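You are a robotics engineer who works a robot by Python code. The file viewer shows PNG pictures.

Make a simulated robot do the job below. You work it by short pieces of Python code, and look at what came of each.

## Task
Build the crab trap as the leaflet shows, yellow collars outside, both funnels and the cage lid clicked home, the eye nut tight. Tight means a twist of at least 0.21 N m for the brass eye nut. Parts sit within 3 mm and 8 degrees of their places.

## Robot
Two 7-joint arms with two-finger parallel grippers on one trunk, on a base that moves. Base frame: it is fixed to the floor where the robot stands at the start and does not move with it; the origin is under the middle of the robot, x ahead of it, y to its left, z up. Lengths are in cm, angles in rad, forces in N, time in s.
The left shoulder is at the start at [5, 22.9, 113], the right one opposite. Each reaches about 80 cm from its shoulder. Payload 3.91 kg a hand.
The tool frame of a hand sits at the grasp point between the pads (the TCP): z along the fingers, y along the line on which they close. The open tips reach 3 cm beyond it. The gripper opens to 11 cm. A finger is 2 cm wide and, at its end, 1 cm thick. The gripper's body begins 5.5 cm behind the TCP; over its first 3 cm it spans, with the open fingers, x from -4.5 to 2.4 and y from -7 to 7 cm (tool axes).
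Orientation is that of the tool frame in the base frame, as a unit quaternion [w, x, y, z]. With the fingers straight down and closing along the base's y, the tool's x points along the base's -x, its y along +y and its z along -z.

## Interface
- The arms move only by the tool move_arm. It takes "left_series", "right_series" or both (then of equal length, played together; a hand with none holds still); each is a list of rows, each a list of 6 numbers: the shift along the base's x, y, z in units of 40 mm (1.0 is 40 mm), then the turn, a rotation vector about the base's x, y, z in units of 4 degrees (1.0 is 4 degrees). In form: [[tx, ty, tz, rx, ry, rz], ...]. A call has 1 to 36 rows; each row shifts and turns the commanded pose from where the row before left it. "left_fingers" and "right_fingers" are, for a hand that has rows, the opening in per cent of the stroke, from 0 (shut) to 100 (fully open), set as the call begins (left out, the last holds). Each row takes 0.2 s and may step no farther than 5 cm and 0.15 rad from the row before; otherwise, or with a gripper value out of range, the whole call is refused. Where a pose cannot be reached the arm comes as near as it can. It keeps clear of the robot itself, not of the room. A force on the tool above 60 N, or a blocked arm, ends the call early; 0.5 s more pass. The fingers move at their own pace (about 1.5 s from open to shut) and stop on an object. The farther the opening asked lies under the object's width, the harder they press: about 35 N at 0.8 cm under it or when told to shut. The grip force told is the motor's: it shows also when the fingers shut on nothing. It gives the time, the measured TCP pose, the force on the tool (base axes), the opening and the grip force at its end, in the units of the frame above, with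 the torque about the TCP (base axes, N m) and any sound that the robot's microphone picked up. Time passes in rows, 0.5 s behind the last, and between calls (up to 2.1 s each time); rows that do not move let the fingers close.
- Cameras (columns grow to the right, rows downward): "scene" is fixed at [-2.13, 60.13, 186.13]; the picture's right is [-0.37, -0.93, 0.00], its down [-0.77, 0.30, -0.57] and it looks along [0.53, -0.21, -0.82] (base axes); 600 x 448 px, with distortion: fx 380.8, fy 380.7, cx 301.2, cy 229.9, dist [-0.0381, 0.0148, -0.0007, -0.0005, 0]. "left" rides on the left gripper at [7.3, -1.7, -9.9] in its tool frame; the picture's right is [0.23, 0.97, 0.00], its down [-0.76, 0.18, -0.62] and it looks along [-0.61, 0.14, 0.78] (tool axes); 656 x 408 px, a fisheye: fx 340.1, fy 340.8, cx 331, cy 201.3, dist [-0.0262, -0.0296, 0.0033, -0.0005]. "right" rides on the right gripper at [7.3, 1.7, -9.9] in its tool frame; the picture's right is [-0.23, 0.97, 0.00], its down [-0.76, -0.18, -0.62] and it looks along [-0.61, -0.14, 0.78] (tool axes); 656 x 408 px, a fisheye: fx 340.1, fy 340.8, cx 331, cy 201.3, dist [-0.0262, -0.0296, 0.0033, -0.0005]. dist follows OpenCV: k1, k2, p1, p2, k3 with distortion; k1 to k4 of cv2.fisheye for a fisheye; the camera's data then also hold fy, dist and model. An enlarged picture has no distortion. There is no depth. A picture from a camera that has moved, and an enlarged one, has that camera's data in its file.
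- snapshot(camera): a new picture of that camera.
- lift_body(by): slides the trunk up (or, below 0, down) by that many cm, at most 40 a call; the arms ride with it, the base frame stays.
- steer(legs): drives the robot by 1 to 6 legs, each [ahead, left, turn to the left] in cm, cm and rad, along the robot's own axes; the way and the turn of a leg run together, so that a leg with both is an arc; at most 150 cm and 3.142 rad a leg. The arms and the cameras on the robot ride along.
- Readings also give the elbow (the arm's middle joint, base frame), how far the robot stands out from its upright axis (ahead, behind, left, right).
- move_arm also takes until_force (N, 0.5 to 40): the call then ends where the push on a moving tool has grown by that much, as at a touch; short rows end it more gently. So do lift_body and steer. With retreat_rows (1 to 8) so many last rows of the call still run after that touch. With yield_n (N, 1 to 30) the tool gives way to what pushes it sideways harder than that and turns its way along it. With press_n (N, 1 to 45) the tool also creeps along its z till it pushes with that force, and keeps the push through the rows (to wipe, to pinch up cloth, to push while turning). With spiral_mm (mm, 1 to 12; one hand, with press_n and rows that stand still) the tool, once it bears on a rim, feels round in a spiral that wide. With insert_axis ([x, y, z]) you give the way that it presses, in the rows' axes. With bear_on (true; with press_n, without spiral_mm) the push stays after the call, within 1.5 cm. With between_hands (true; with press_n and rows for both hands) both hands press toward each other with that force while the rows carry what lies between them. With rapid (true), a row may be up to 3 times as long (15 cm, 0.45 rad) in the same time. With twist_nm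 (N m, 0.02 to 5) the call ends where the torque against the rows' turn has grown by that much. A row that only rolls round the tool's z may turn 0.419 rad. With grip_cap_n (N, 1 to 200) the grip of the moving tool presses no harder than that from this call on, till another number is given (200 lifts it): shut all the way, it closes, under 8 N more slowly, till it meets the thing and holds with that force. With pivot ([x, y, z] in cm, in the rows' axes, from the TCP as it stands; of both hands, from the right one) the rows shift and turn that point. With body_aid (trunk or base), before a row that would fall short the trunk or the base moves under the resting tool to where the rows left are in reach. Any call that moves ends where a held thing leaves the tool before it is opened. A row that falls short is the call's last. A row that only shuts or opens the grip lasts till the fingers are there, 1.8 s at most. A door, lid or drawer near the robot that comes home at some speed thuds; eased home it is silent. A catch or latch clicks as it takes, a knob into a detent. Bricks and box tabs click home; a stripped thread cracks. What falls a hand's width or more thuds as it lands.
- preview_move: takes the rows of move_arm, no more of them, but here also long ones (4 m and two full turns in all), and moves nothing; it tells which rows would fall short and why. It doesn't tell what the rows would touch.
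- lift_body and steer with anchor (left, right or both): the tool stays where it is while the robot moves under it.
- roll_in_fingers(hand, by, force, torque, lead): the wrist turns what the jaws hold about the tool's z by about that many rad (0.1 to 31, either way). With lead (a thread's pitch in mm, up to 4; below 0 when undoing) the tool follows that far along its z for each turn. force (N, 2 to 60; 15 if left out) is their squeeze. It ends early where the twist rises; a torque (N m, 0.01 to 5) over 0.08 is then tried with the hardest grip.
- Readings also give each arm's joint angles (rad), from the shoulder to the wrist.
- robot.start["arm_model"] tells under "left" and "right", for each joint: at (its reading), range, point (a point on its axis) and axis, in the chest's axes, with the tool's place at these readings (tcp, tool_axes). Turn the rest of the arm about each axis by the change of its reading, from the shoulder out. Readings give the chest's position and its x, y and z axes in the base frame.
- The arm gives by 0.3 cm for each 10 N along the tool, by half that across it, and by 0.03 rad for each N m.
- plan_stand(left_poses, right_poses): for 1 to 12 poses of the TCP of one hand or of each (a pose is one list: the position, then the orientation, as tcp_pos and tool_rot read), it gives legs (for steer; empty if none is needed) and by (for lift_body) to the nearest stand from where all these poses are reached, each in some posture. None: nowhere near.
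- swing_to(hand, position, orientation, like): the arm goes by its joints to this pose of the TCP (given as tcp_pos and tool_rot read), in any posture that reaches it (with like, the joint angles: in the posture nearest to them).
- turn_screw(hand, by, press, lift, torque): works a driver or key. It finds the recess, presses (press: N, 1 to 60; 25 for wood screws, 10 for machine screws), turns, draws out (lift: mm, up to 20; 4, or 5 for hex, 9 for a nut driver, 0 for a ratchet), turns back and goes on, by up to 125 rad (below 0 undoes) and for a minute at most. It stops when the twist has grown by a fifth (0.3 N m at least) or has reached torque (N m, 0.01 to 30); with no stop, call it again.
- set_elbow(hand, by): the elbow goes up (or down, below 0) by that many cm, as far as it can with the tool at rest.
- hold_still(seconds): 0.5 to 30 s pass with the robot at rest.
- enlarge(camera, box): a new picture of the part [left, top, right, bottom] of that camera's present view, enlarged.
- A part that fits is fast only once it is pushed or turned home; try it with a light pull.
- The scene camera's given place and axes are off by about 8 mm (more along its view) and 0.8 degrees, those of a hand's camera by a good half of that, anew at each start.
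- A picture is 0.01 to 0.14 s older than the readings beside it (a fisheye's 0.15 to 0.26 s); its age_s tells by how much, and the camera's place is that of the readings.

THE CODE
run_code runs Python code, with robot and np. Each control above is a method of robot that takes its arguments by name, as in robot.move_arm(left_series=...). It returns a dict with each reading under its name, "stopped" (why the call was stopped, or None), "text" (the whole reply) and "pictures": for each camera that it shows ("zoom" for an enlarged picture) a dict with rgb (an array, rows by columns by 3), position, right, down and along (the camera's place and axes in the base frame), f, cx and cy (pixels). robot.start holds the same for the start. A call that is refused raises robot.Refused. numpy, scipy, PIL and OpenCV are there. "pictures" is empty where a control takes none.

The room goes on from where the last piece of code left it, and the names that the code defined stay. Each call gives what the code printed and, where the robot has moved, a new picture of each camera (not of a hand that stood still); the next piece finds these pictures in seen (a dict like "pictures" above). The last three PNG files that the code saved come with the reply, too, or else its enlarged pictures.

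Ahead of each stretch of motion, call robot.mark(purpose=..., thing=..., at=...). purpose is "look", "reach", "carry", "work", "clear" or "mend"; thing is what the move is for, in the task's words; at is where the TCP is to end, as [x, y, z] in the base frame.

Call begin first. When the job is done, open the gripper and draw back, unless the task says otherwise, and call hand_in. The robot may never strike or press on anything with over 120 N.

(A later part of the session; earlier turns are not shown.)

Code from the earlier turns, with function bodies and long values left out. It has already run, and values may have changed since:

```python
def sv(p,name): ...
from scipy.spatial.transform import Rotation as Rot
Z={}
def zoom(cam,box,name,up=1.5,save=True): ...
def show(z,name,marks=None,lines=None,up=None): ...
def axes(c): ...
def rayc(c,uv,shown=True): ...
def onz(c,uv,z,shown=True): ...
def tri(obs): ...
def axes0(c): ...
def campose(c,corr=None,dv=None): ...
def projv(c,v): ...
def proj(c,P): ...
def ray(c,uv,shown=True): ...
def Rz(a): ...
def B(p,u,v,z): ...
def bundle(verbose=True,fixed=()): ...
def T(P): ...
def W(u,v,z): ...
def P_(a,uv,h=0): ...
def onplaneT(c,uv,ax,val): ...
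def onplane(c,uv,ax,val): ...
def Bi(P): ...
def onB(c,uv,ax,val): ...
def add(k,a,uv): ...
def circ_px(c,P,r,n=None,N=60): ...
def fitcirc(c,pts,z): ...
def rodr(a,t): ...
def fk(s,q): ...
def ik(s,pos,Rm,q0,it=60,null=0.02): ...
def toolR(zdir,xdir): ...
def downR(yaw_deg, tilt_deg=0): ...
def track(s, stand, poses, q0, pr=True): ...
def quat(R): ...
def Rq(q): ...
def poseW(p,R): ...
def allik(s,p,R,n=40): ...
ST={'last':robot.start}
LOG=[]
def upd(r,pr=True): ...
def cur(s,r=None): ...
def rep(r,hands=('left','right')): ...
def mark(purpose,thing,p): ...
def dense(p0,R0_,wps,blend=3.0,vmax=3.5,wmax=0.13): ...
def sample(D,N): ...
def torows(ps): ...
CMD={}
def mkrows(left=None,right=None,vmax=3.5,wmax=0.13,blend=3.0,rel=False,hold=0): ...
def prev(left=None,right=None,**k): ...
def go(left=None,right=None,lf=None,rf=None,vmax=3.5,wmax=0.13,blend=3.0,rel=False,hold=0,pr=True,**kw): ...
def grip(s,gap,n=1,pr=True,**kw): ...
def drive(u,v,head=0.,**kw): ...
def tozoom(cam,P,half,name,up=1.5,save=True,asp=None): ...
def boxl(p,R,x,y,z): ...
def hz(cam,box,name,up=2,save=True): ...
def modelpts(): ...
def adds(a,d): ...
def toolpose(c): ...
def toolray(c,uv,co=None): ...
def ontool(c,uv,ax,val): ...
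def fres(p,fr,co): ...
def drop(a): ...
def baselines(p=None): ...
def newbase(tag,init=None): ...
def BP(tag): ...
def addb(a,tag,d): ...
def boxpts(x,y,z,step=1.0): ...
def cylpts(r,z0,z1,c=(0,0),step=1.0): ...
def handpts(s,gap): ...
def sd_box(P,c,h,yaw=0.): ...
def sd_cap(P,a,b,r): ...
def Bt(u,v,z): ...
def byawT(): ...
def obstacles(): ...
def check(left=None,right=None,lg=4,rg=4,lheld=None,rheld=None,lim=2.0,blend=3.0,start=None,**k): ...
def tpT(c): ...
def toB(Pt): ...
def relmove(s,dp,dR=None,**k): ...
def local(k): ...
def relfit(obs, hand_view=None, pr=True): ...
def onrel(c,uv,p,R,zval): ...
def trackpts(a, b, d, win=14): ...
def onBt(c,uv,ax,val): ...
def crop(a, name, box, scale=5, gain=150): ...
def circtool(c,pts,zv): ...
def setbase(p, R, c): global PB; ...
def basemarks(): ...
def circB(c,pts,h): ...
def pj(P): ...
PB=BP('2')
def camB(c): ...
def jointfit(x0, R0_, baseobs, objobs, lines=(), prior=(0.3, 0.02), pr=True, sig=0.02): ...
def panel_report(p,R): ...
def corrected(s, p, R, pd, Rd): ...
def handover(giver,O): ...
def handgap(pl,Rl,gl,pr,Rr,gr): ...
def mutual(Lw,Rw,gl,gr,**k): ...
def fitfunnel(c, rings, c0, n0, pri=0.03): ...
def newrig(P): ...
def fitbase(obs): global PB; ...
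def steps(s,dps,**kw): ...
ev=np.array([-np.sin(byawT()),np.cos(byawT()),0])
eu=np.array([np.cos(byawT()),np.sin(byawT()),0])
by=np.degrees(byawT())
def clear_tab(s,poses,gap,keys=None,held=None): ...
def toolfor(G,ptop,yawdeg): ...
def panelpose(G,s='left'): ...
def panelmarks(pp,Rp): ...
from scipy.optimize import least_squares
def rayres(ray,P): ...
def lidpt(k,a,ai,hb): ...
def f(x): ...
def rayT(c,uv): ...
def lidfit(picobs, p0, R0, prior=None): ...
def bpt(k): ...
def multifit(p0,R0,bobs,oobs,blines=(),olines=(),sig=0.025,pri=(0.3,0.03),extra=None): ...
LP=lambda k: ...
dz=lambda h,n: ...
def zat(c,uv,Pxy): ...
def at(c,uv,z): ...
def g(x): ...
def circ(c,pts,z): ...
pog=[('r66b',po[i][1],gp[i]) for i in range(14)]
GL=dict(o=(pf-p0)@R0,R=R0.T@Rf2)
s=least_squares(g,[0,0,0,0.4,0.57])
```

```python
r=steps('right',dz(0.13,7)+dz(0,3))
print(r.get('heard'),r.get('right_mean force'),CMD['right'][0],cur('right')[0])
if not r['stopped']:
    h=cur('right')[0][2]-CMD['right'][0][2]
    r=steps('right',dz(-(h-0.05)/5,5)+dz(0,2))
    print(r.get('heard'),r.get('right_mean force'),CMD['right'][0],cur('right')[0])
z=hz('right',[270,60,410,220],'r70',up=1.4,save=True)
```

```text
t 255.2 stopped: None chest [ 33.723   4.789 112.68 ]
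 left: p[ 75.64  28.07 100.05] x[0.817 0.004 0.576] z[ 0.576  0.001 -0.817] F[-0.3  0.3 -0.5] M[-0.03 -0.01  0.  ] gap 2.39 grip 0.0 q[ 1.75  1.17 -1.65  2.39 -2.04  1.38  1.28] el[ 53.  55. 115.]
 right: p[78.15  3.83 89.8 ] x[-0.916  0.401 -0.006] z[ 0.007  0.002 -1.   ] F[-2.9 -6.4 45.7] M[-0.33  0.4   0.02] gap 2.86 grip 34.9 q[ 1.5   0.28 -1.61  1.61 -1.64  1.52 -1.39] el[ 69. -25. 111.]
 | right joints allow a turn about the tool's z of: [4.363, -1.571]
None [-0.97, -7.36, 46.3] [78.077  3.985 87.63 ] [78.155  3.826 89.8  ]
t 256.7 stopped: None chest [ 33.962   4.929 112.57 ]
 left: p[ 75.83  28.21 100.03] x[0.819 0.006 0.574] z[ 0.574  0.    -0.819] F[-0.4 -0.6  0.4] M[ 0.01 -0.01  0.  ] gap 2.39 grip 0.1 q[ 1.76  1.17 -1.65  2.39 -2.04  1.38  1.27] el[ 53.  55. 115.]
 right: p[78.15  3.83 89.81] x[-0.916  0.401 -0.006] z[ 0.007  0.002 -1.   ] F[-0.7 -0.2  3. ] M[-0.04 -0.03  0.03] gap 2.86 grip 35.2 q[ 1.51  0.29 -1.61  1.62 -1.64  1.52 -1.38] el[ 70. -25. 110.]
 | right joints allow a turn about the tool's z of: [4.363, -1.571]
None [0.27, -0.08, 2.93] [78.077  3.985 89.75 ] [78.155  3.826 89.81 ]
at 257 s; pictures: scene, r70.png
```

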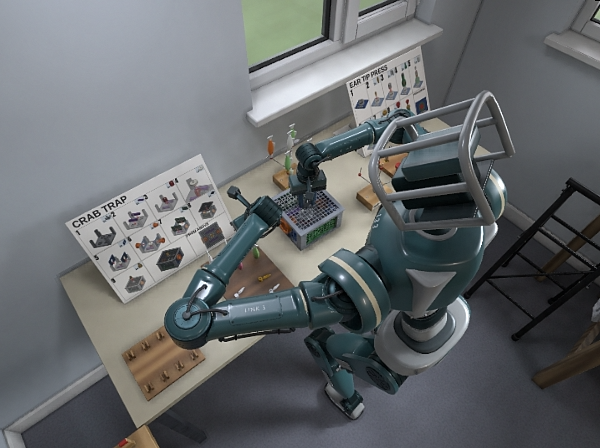

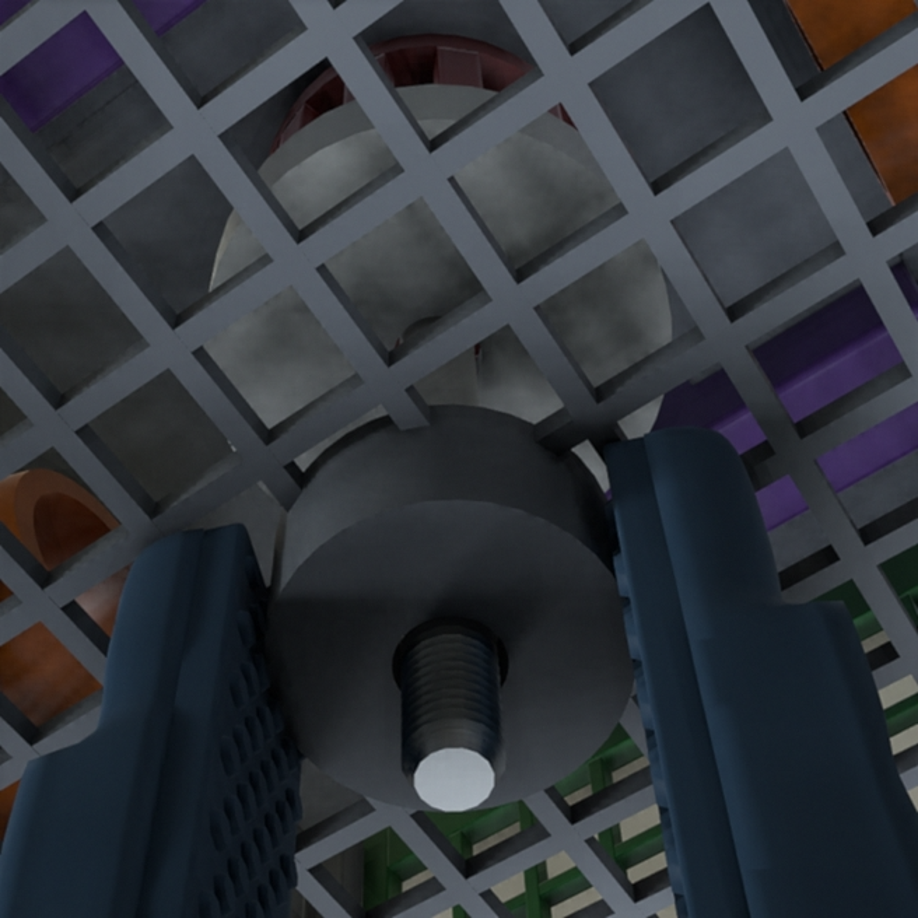

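```python
p0=cur('right')[0]
r=steps('right',dz(-0.09,4)+dz(0,3))
print(r.get('heard'),r.get('right_mean force'),CMD['right'][0],cur('right')[0]-p0)
z=hz('right',[270,60,410,220],'r71',up=1.4,save=True)
```

```text
t 258.2 stopped: None chest [ 33.981   4.922 112.58 ]
 left: p[75.81 28.06 99.98] x[0.82  0.005 0.573] z[ 0.573 -0.    -0.82 ] F[-0.8 -0.5 -0.9] M[0.   0.01 0.  ] gap 2.39 grip 0.1 q[ 1.76  1.17 -1.65  2.39 -2.04  1.38  1.28] el[ 53.  55. 115.]
 right: p[78.1   4.06 90.16] x[-0.916  0.401 -0.004] z[ 0.004  0.    -1.   ] F[ 0.3  0.2 -1.1] M[ 0.   -0.02 -0.01] gap 2.86 grip 35.3 q[ 1.51  0.29 -1.61  1.62 -1.64  1.52 -1.38] el[ 69. -25. 111.]
 | right joints allow a turn about the tool's z of: [4.363, -1.571]
None [-0.16, 0.06, -0.63] [78.077  3.985 90.11 ] [-0.058  0.231  0.35 ]
at 258 s; pictures: scene, r71.png
```

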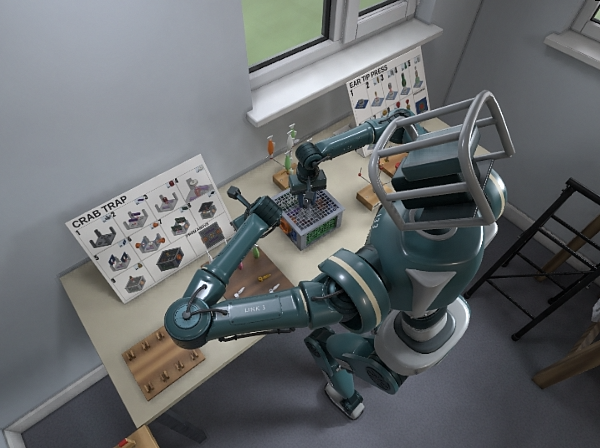

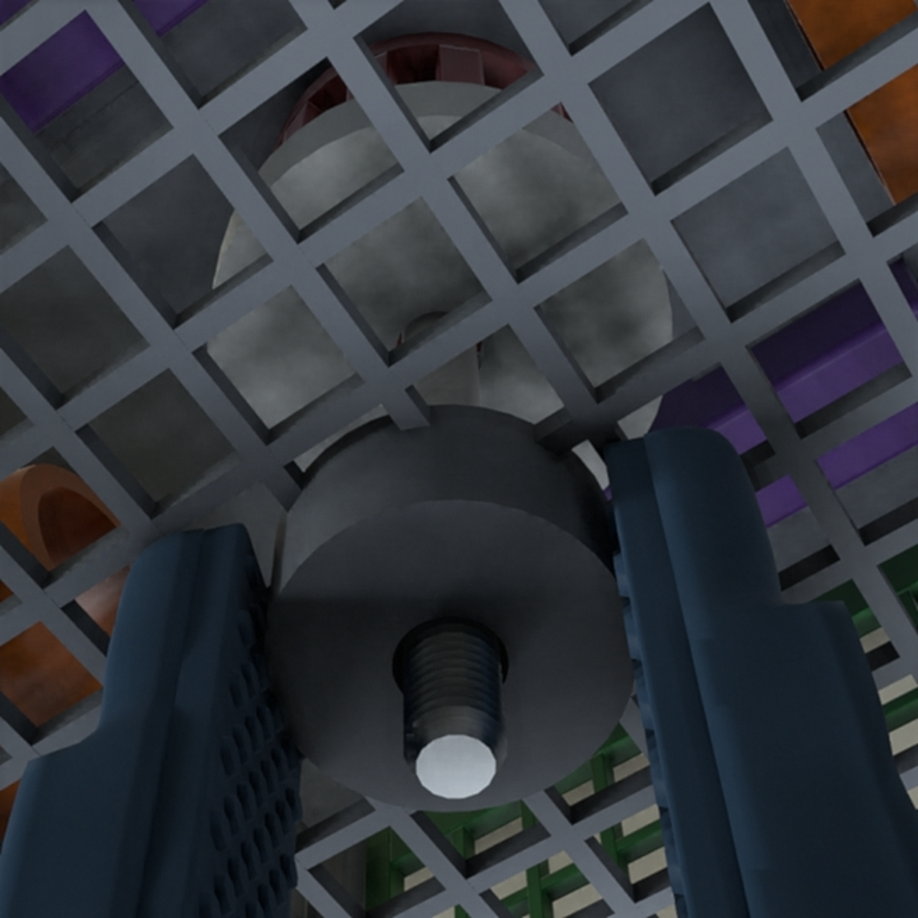

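```python
pc,Rc=CMD['right']
cen=pc+Rc@GL['o']           # commanded place of the lid's middle
def lidwp(du,dzz,ang,bl=None):
    R=Rot.from_euler('z',ang,degrees=True).as_matrix()@Rc
    p=cen+np.array([du,0,dzz])-R@GL['o']
    return (p,R) if bl is None else (p,R,bl)
Rw=[lidwp(0,4.6,0,0.6),lidwp(-1.6,5.6,-15,1),lidwp(-2.9,6.0,-45,1),lidwp(-1.6,5.6,-75,1),lidwp(0,4.8,-89.9,0.4),lidwp(0,3.9,-89.9)]
pp_=boxpts((-9.2,9.2),(-9.2,9.2),(-0.4,0)); heldL=GL['o']+pp_@GL['R'].T
check(None,Rw,rg=3.0,rheld=heldL,lim=2.5); prev(None,Rw); print(mutual([cur('left')],Rw,2.4,3))
```

```text
right close: [('postnl', 0.3, 'held', [78, 4, 90]), ('postnr', 0.3, 'held', [78, 4, 90]), ('postfl', 0.3, 'held', [78, 4, 90]), ('postfr', 0.4, 'held', [78, 4, 90]), ('rod', 0.2, 'held', [78, 4, 90]), ('sfish1', 2.4, 'held', [76, 4, 96]), ('pR', 0.5, 'held', [78, 4, 90]), ('pL', 0.5, 'held', [78, 4, 90]), ('fL', 1.9, 'held', [78, 4, 90])]
rows 16 preview: every row is in reach
hands near: {}
{}
at 258 s; pictures: scene
```

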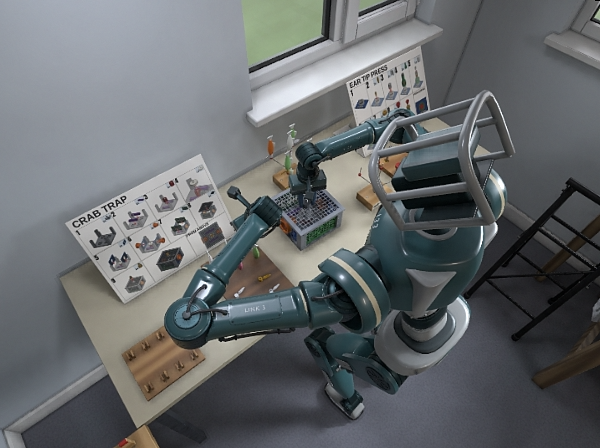

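```python
mark('mend','cage lid',Rw[-1][0])
r=go(right=Rw,rel=True,vmax=1.6,hold=2)
print(r.get('heard'))
z=hz('right',[300,80,380,190],'r72',up=1.5,save=False)
z=hz('right',[200,0,460,220],'r72b',up=1.8,save=False)
z=tozoom('scene',B(PB,0,0,11),50,'s72',up=2,save=True)
z=tozoom('left',B(PB,0,3,11),95,'l72',up=2,save=True)
z=tozoom('left',B(PB,0,0,12),22,'l72b',up=1.5,save=True)
```

```text
t 262.3 stopped: None chest [ 33.981   4.922 112.58 ]
 right: p[78.2   4.01 94.02] x[ 0.396  0.918 -0.003] z[ 0.002 -0.004 -1.   ] F[-0.5 -0.8 -0.4] M[ 0.01 -0.    0.02] gap 2.86 grip 34.8 q[ 1.57  0.28 -1.56  1.62 -1.57  1.58  0.18] el[ 69. -25. 112.]
 | right joints allow a turn about the tool's z of: [2.793, -3.142]
None
at 262 s; pictures: scene, right, s72.png, l72.png, l72b.png
```

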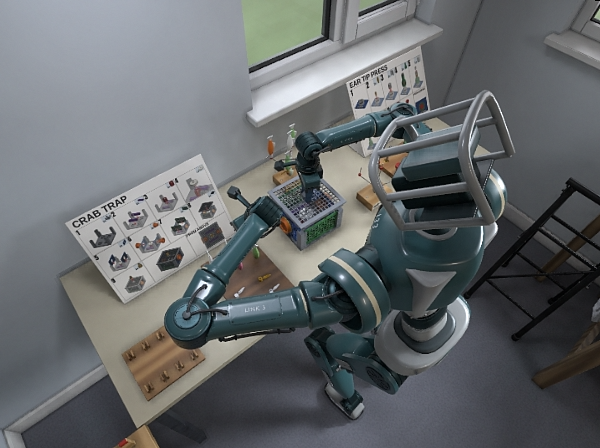

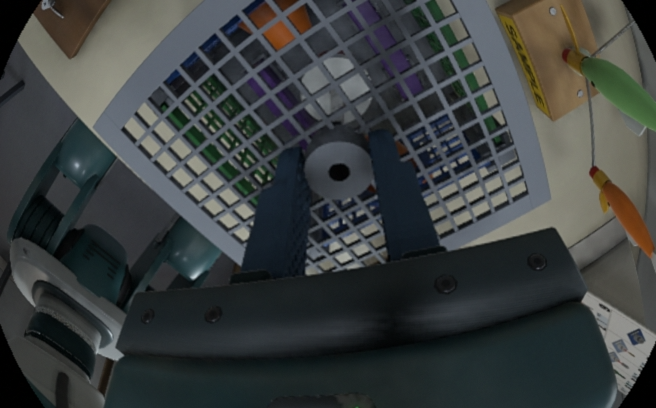

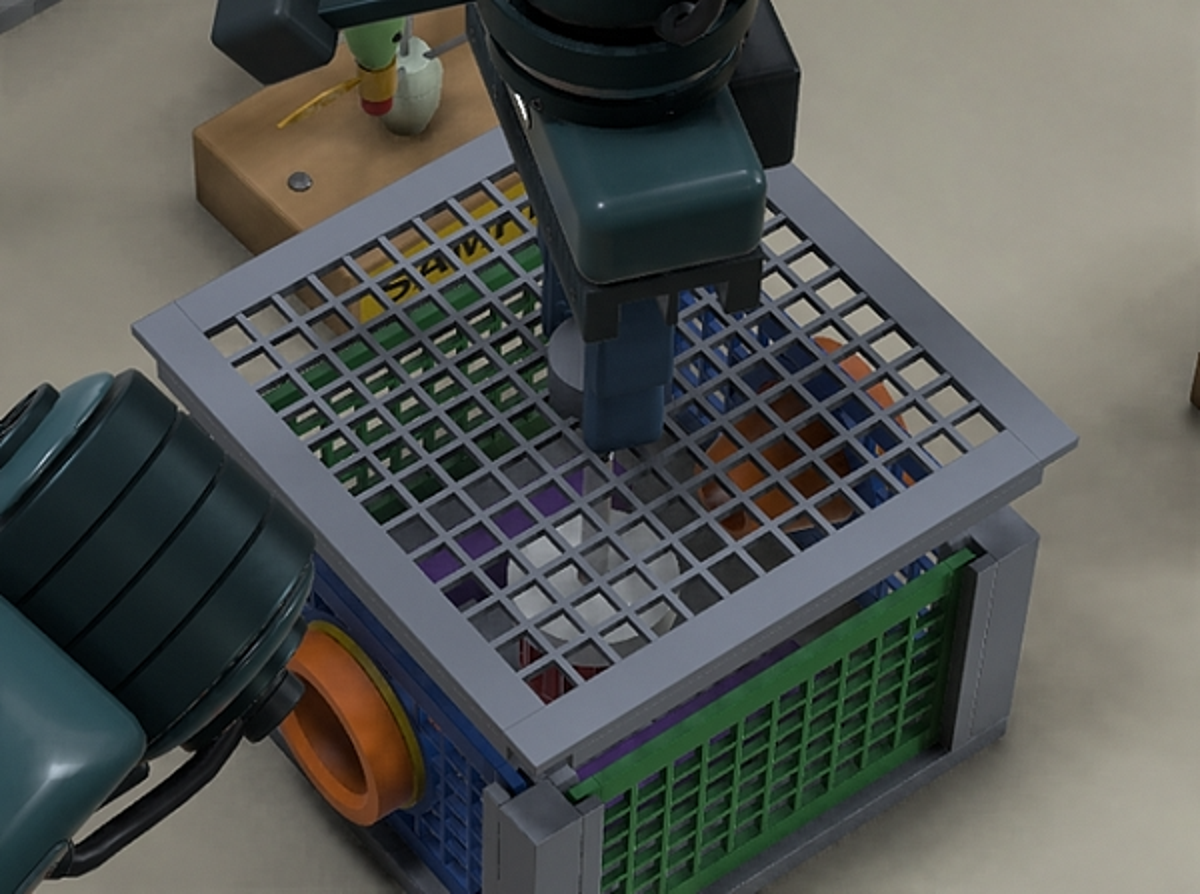

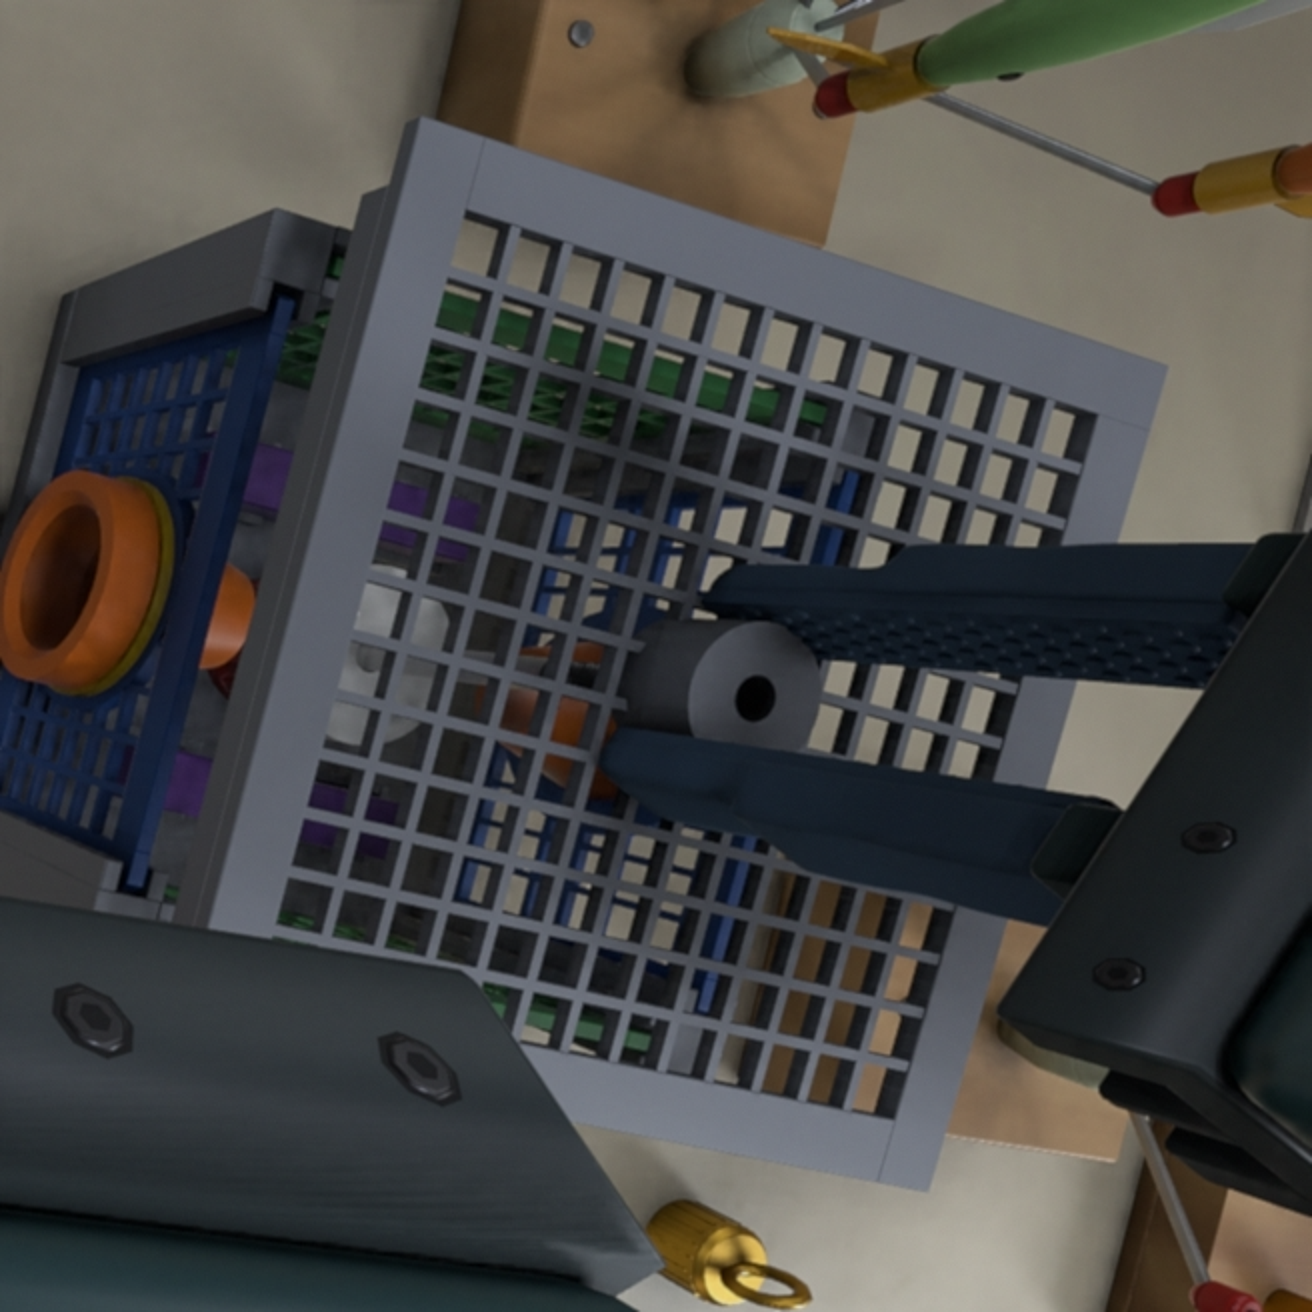

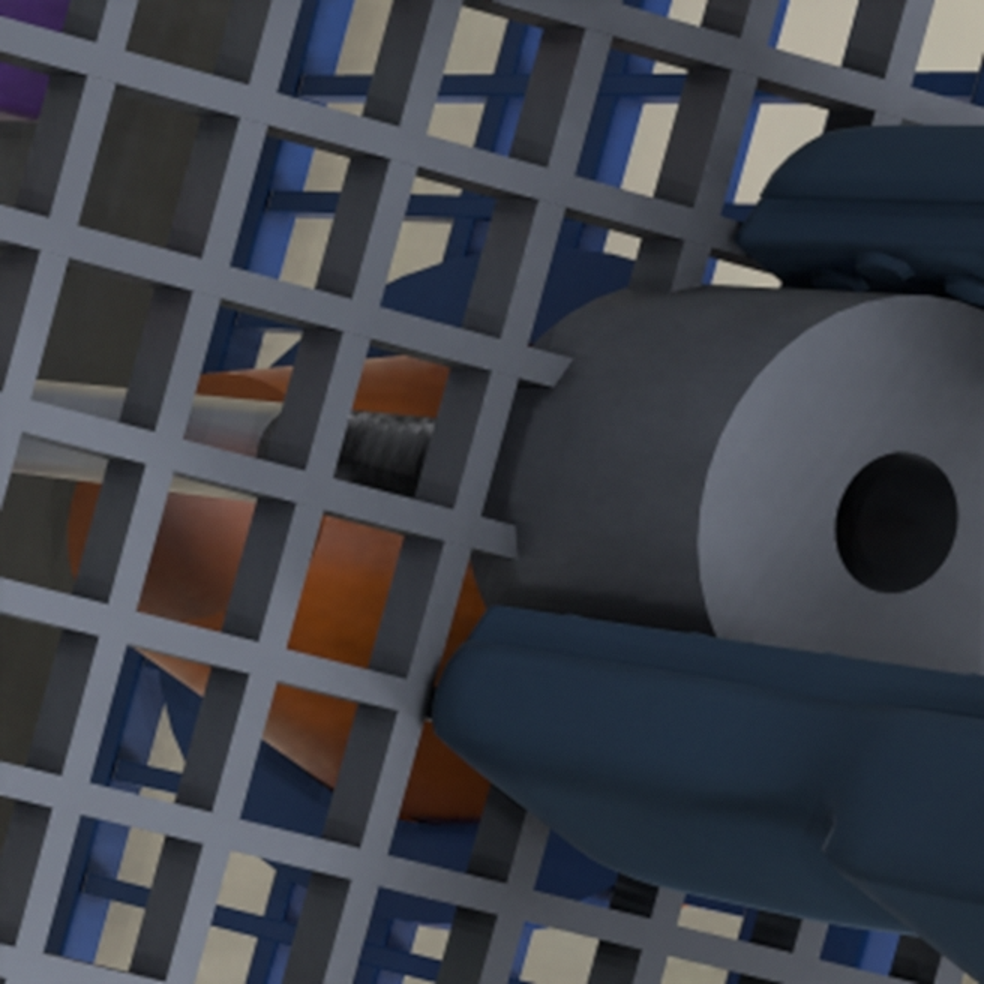

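```python
show(Z['r72'],'r72'); show(Z['r72b'],'r72b')
```

```text
at 262 s; pictures: r72.png, r72b.png
```

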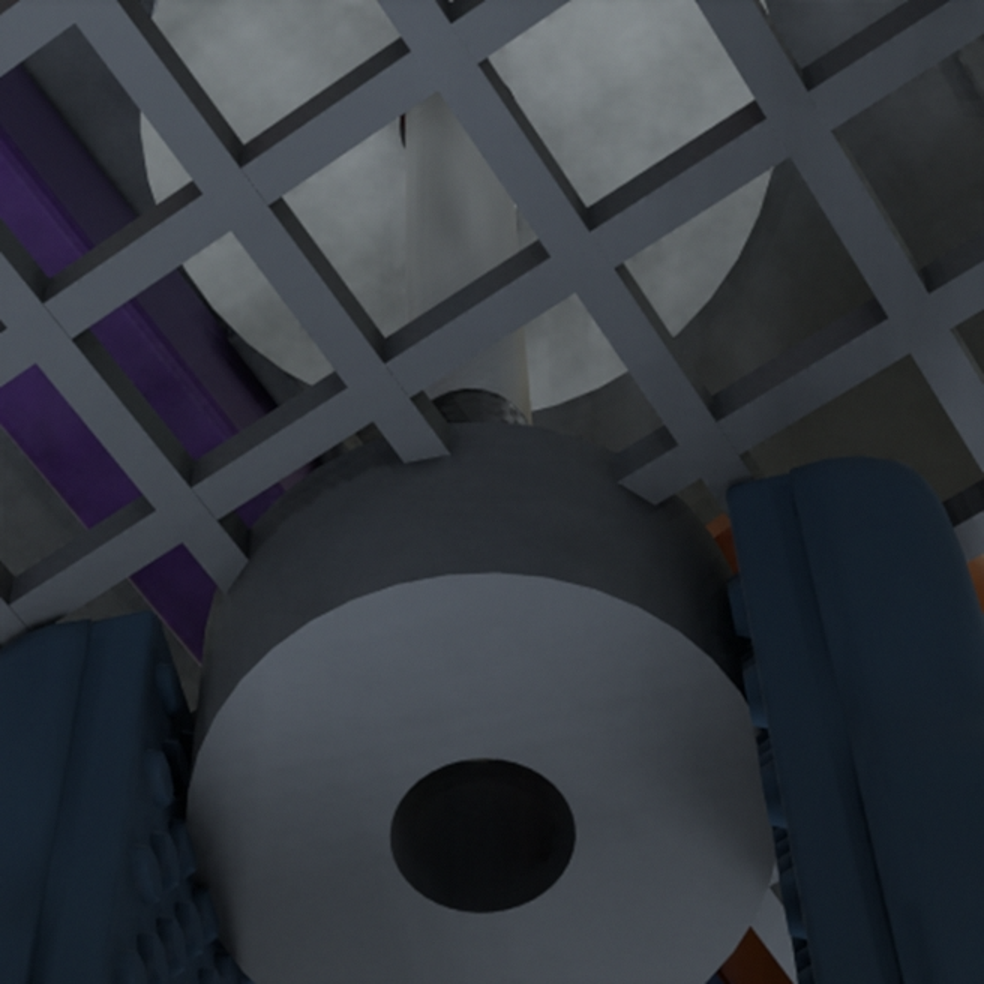

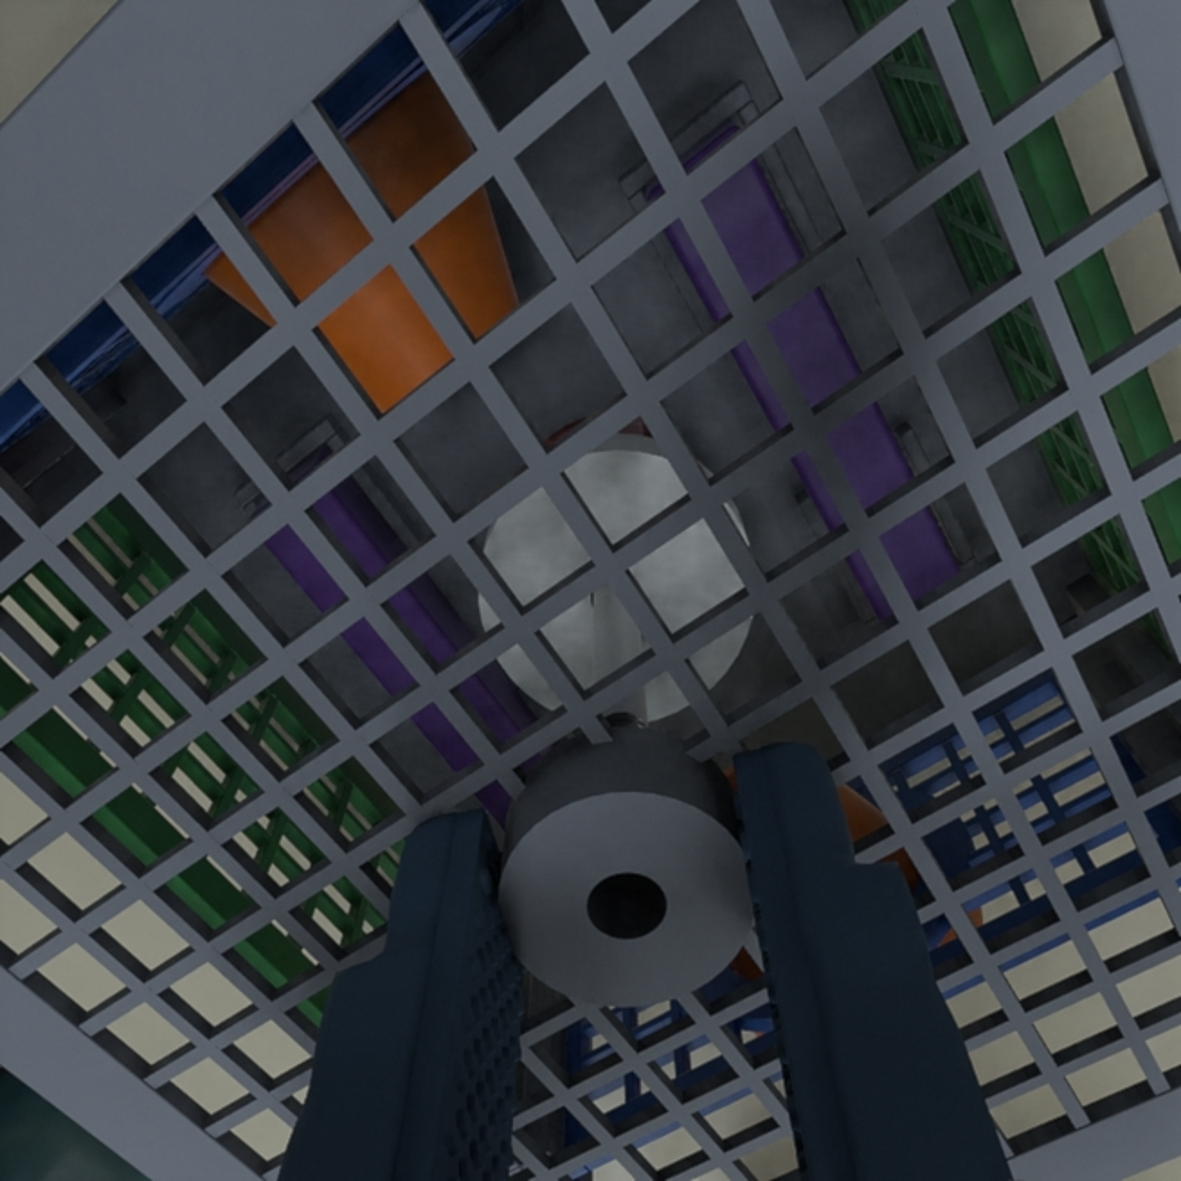

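```python
M90={'fl':'nl','fr':'fl','nr':'fr','nl':'nr'}
LQ=lambda k: LP(k if k=='h' else k[:2]+M90[k[2:]])
pp,Rp=panelpose(GL,'right'); print('kin',toB(pp))
pog2=[('r72b',P,uv) for c,P,uv in pog]
bobs=[('s56','rod',(606,296)),('s56','post_nr',(1064,425)),('s56','post_nl',(540,748)),('s56','post_fr',(660,30)),('s72','post_nr',(1040,535)),('s72','post_nl',(535,846)),
 ('l72','post_fl',(277,208)),('l72','postv_fl',(336,228)),('l72','postu_fl',(260,279)),('l72','postu_nl',(103,888)),('l72','base0_fl',(60,295))]
oobs=[('s72',LQ(k),uv) for k,uv in [('o_fl',(132,327)),('o_nl',(536,768)),('o_nr',(1079,439)),('i_fl',(204,335)),('i_nl',(545,707)),('i_nr',(1007,430))]]
oobs+=[('l72',LQ(k),uv) for k,uv in [('o_fl',(420,116)),('o_fr',(1168,366)),('o_nr',(929,1191)),('i_fl',(465,210)),('i_fr',(1098,414)),('i_nr',(894,1119)),('h',(755,698))]]
oobs+=pog2+[('r72',LP('h'),(483,835)),('l72b',LP('h'),(897,522))]
blines=[('l72b',(60,430)),('l72b',(220,445)),('r72',(461,210)),('r72',(466,315))]
pf,Rf2=multifit(pp,Rp,bobs,oobs,blines)
print('fit',toB(pf),Rot.from_matrix(Rf2).as_euler('XYZ',degrees=True),by-90,'hole bottom',toB(pf+Rf2@[0,0,-0.39]))
```

```text
kin [ 0.016  0.063 13.991]
res [[0.01, 0.04], [-0.02, -0.02], [-0.01, -0.02], [0.01, 0.03], [-0.0, 0.01], [0.05, -0.01], [0.01, 0.02], [-0.01, -0.0], [-0.07, 0.0], [0.06, 0.0], [0.01, -0.06], [0.01, -0.02], [-0.01, 0.03], [-0.01, -0.01], [-0.02, -0.0], [0.03, 0.0], [-0.03, 0.0], [0.03, -0.01], [0.0, 0.01], [0.01, 0.0], [0.0, 0.0], [-0.0, 0.01], [-0.0, -0.01], [-0.0, -0.01], [0.03, -0.05], [0.0, 0.01], [-0.03, 0.01], [-0.03, -0.03], [-0.01, -0.03], [-0.01, -0.02], [-0.01, -0.02], [0.02, -0.04], [-0.02, 0.03], [-0.01, 0.0], [0.01, 0.03], [0.04, 0.05], [-0.02, 0.01], [-0.03, 0.01], [0.01, 0.0], [-0.01, 0.0]] [-0.01  0.   -0.    0.  ]
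sd [0.015 0.023 0.033 0.003 0.002 0.002] cams ['l', 'r', 's'] [-0.096 -0.019 -0.021 -0.005 -0.001 -0.001 -0.171 -0.009 -0.112  0.001  0.    -0.003  0.004  0.004 -0.017  0.     0.001  0.001]
fit [-0.017  0.025 13.844] [ -0.099  -0.096 -92.535] -92.46116748175098 hole bottom [-0.017  0.024 13.454]
at 262 s; pictures: none, as the robot has not moved
```

```python
p0,R0=cur('right'); GL=dict(o=(pf-p0)@R0,R=R0.T@Rf2)
mark('mend','cage lid',p0-[0,0,4.03])
r=steps('right',[0.015*eu-0.02*ev+[0,0,-0.35]]+dz(0.34,8)+dz(0,2),until_force=5)
pp,Rp=panelpose(GL,'right'); print('kin',toB(pp),r.get('heard'),r.get('right_mean force'))
z=hz('right',[310,140,370,200],'r73',up=1.4,save=True)
z=tozoom('left',B(PB,0,0,12),12,'l73',up=1.4,save=True)
```

```text
t 264.7 stopped: None chest [ 33.984   4.932 112.58 ]
 left: p[75.81 28.06 99.95] x[0.82  0.005 0.573] z[ 0.573 -0.    -0.82 ] F[-0.5 -1.2 -0.4] M[-0.05  0.01  0.03] gap 2.39 grip 0.1 q[ 1.76  1.17 -1.65  2.39 -2.04  1.38  1.28] el[ 53.  55. 115.]
 right: p[78.11  3.83 90.94] x[ 0.396  0.918 -0.003] z[ 0.002 -0.004 -1.   ] F[-0.2  0.5 -0.5] M[ 0.02  0.03 -0.04] gap 2.86 grip 35.3 q[ 1.52  0.29 -1.6   1.62 -1.62  1.54  0.18] el[ 69. -25. 111.]
 | right joints allow a turn about the tool's z of: [2.793, -3.142]
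kin [-0.094 -0.161 10.764] None [0.07, 0.33, -1.5]
at 265 s; pictures: scene, right, r73.png, l73.png
```

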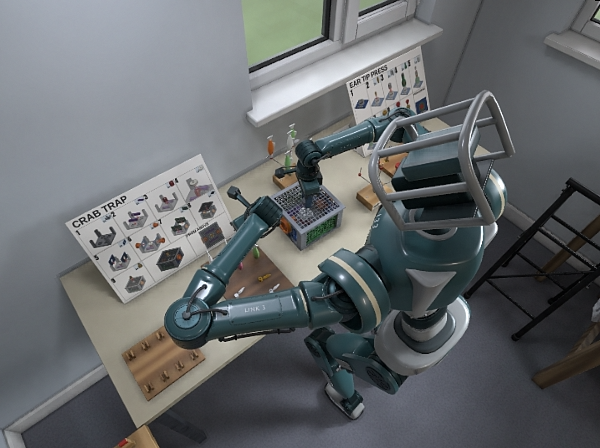

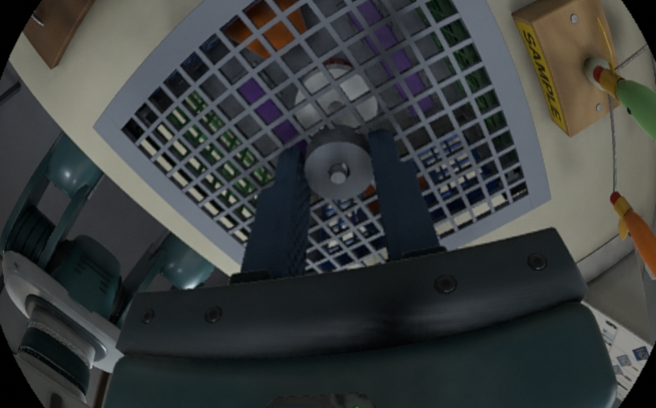

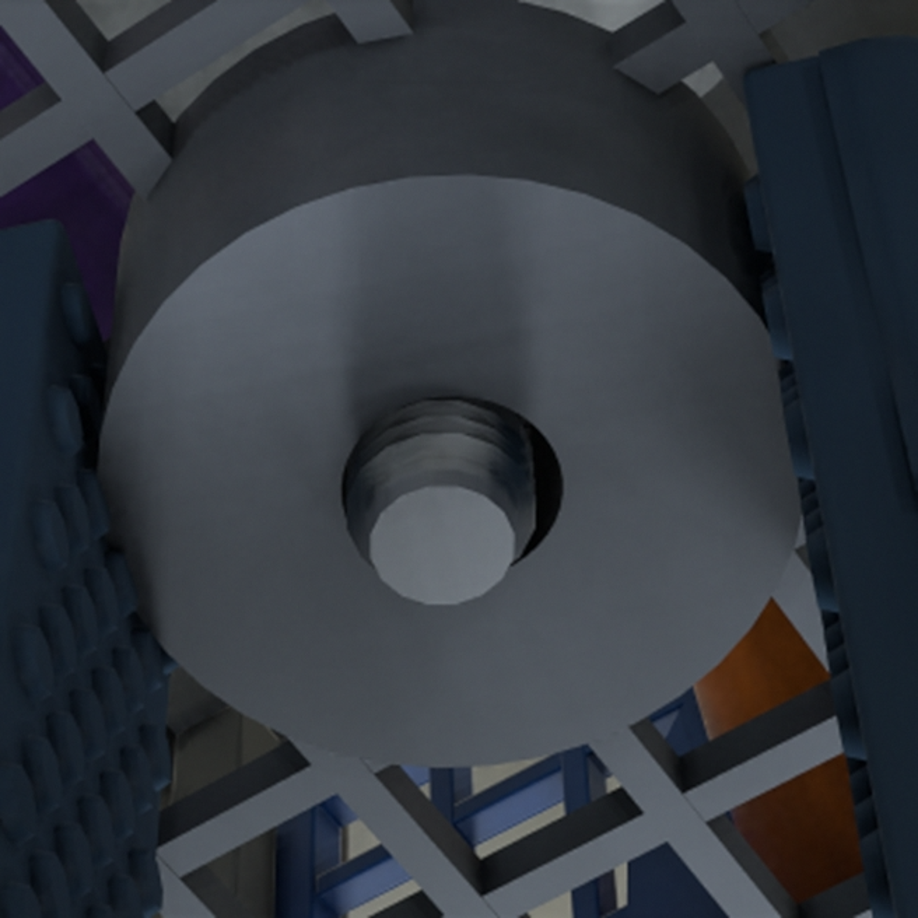

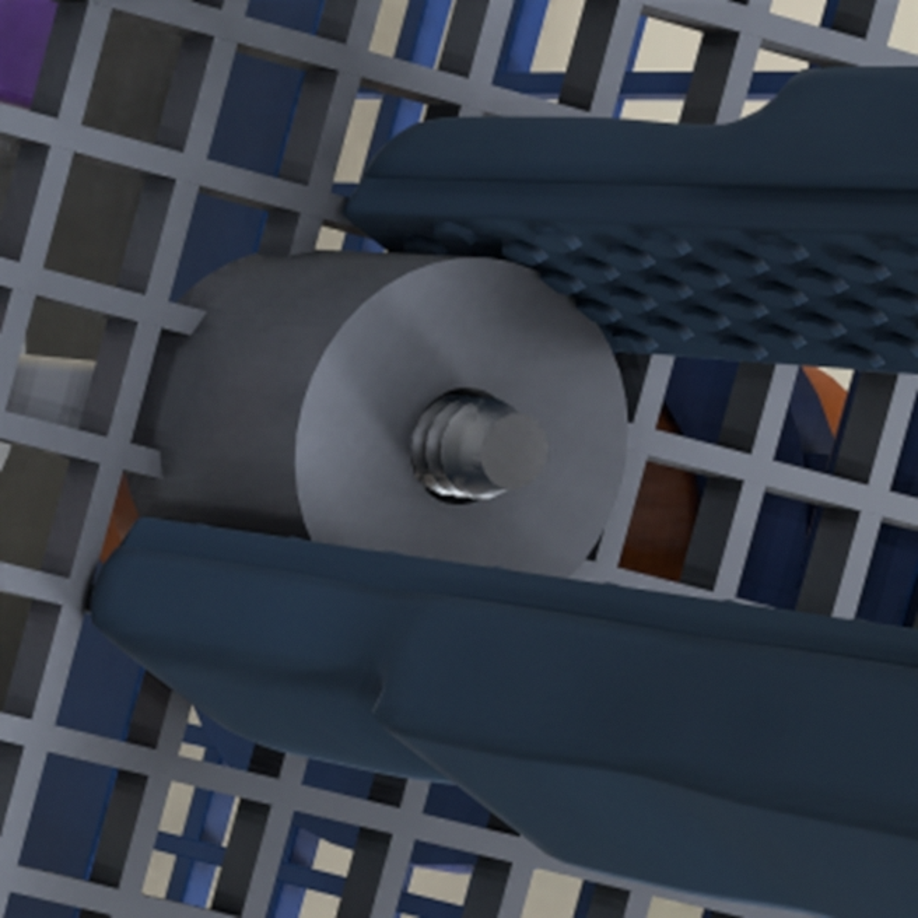

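```python
r=steps('right',[np.array([-0.04,0.05,-0.15]),np.array([0,0,-0.15])]+dz(0,2))
print(r.get('heard'),r.get('right_mean force'))
z=hz('right',[310,140,370,200],'r74',up=1.4,save=True)
z=tozoom('left',B(PB,0,0,12),12,'l74',up=1.4,save=True)
```

```text
t 265.6 stopped: None chest [ 33.981   4.922 112.58 ]
 left: p[75.81 28.06 99.95] x[0.82  0.005 0.573] z[ 0.573 -0.    -0.82 ] F[-0.1 -0.2  0.2] M[-0.03  0.05 -0.02] gap 2.39 grip 0.1 q[ 1.76  1.17 -1.65  2.39 -2.04  1.38  1.28] el[ 53.  55. 115.]
 right: p[78.09  3.88 90.62] x[ 0.394  0.919 -0.004] z[ 0.002 -0.005 -1.   ] F[ 0.5  0.  -0.1] M[0.01 0.03 0.  ] gap 2.86 grip 34.7 q[ 1.52  0.28 -1.6   1.62 -1.63  1.53  0.18] el[ 70. -25. 111.]
 | right joints allow a turn about the tool's z of: [2.793, -3.142]
None [-0.41, 0.16, -0.84]
at 266 s; pictures: scene, right, r74.png, l74.png
```

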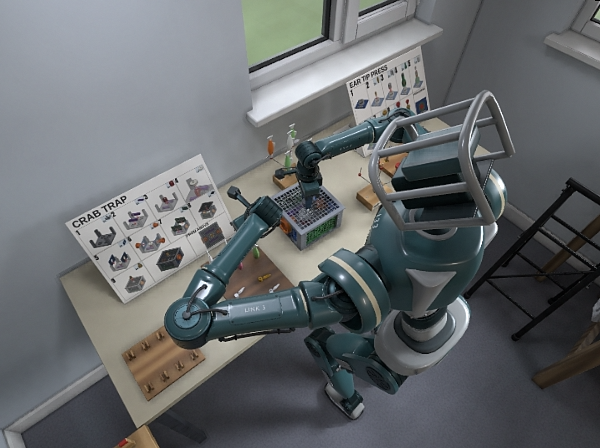

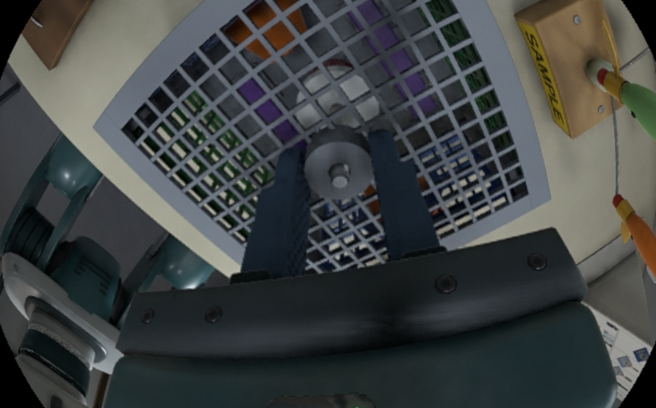

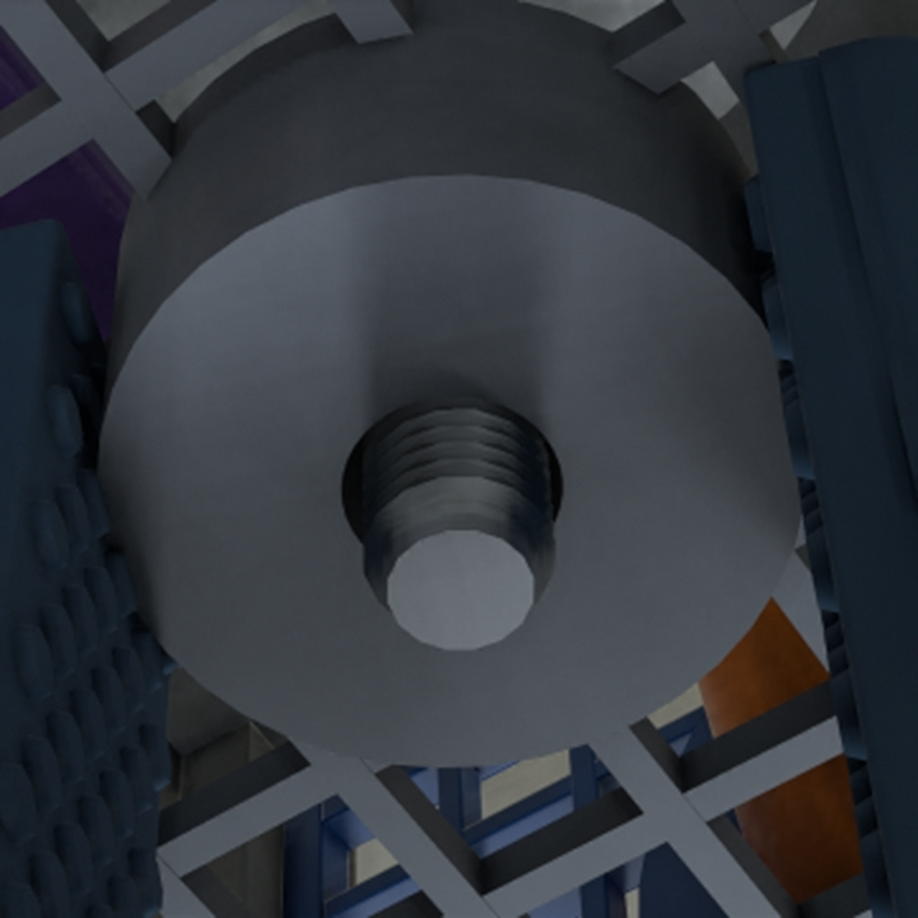

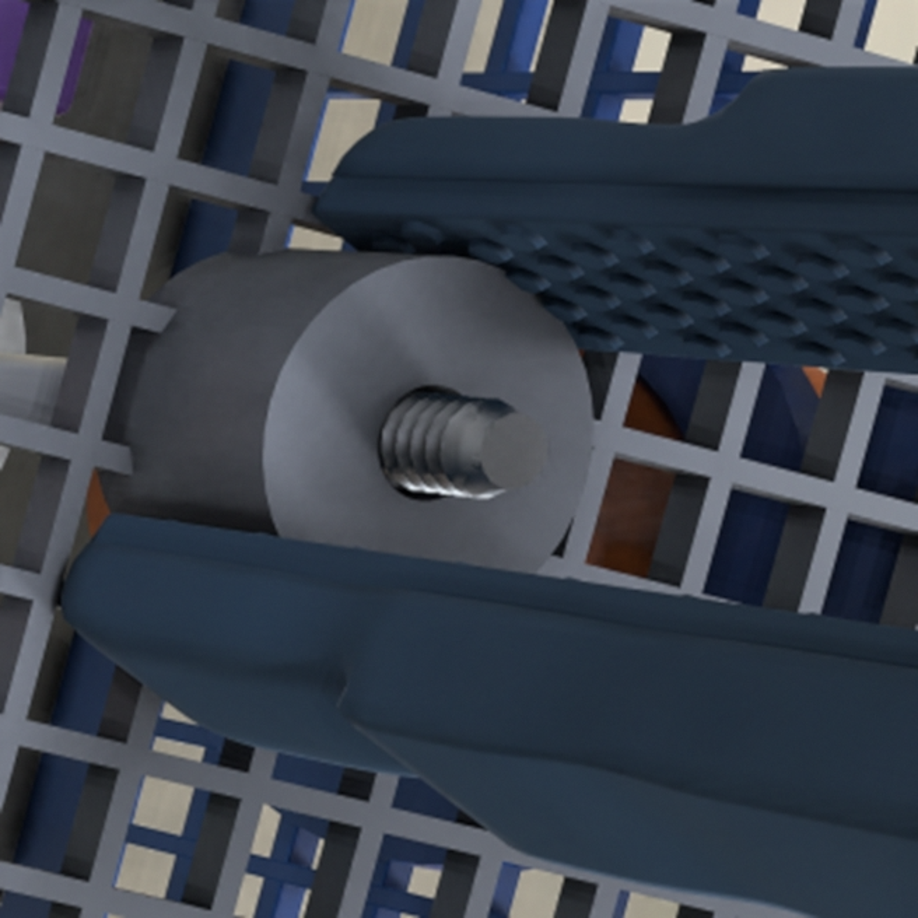

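```python
mark('work','cage lid',cur('right')[0]-[0,0,0.7])
r=steps('right',dz(0.1,9)+dz(0,2))
print(r.get('heard'),r.get('right_mean force'),CMD['right'][0],cur('right')[0])
z=hz('right',[310,140,370,200],'r75',up=1.4,save=True)
z=tozoom('left',B(PB,0,0,12),12,'l75',up=1.4,save=True)
```

```text
t 267.9 stopped: None chest [ 34.019   4.909 112.87 ]
 left: p[75.79 28.06 99.97] x[0.82  0.005 0.573] z[ 0.573 -0.    -0.82 ] F[-0.2 -0.5  0.6] M[-0.01  0.03 -0.01] gap 2.39 grip 0.1 q[ 1.75  1.17 -1.66  2.39 -2.05  1.37  1.28] el[ 53.  55. 115.]
 right: p[78.17  4.02 89.92] x[ 0.394  0.919 -0.003] z[ 0.002 -0.004 -1.   ] F[-0.6 -0.1  4.7] M[-0.05  0.04  0.  ] gap 2.86 grip 35.2 q[ 1.51  0.28 -1.62  1.62 -1.64  1.51  0.18] el[ 69. -25. 111.]
 | right joints allow a turn about the tool's z of: [2.793, -3.142]
None [0.78, -0.38, 3.85] [78.13   4.003 89.74 ] [78.17   4.022 89.92 ]
at 268 s; pictures: scene, right, r75.png, l75.png
```

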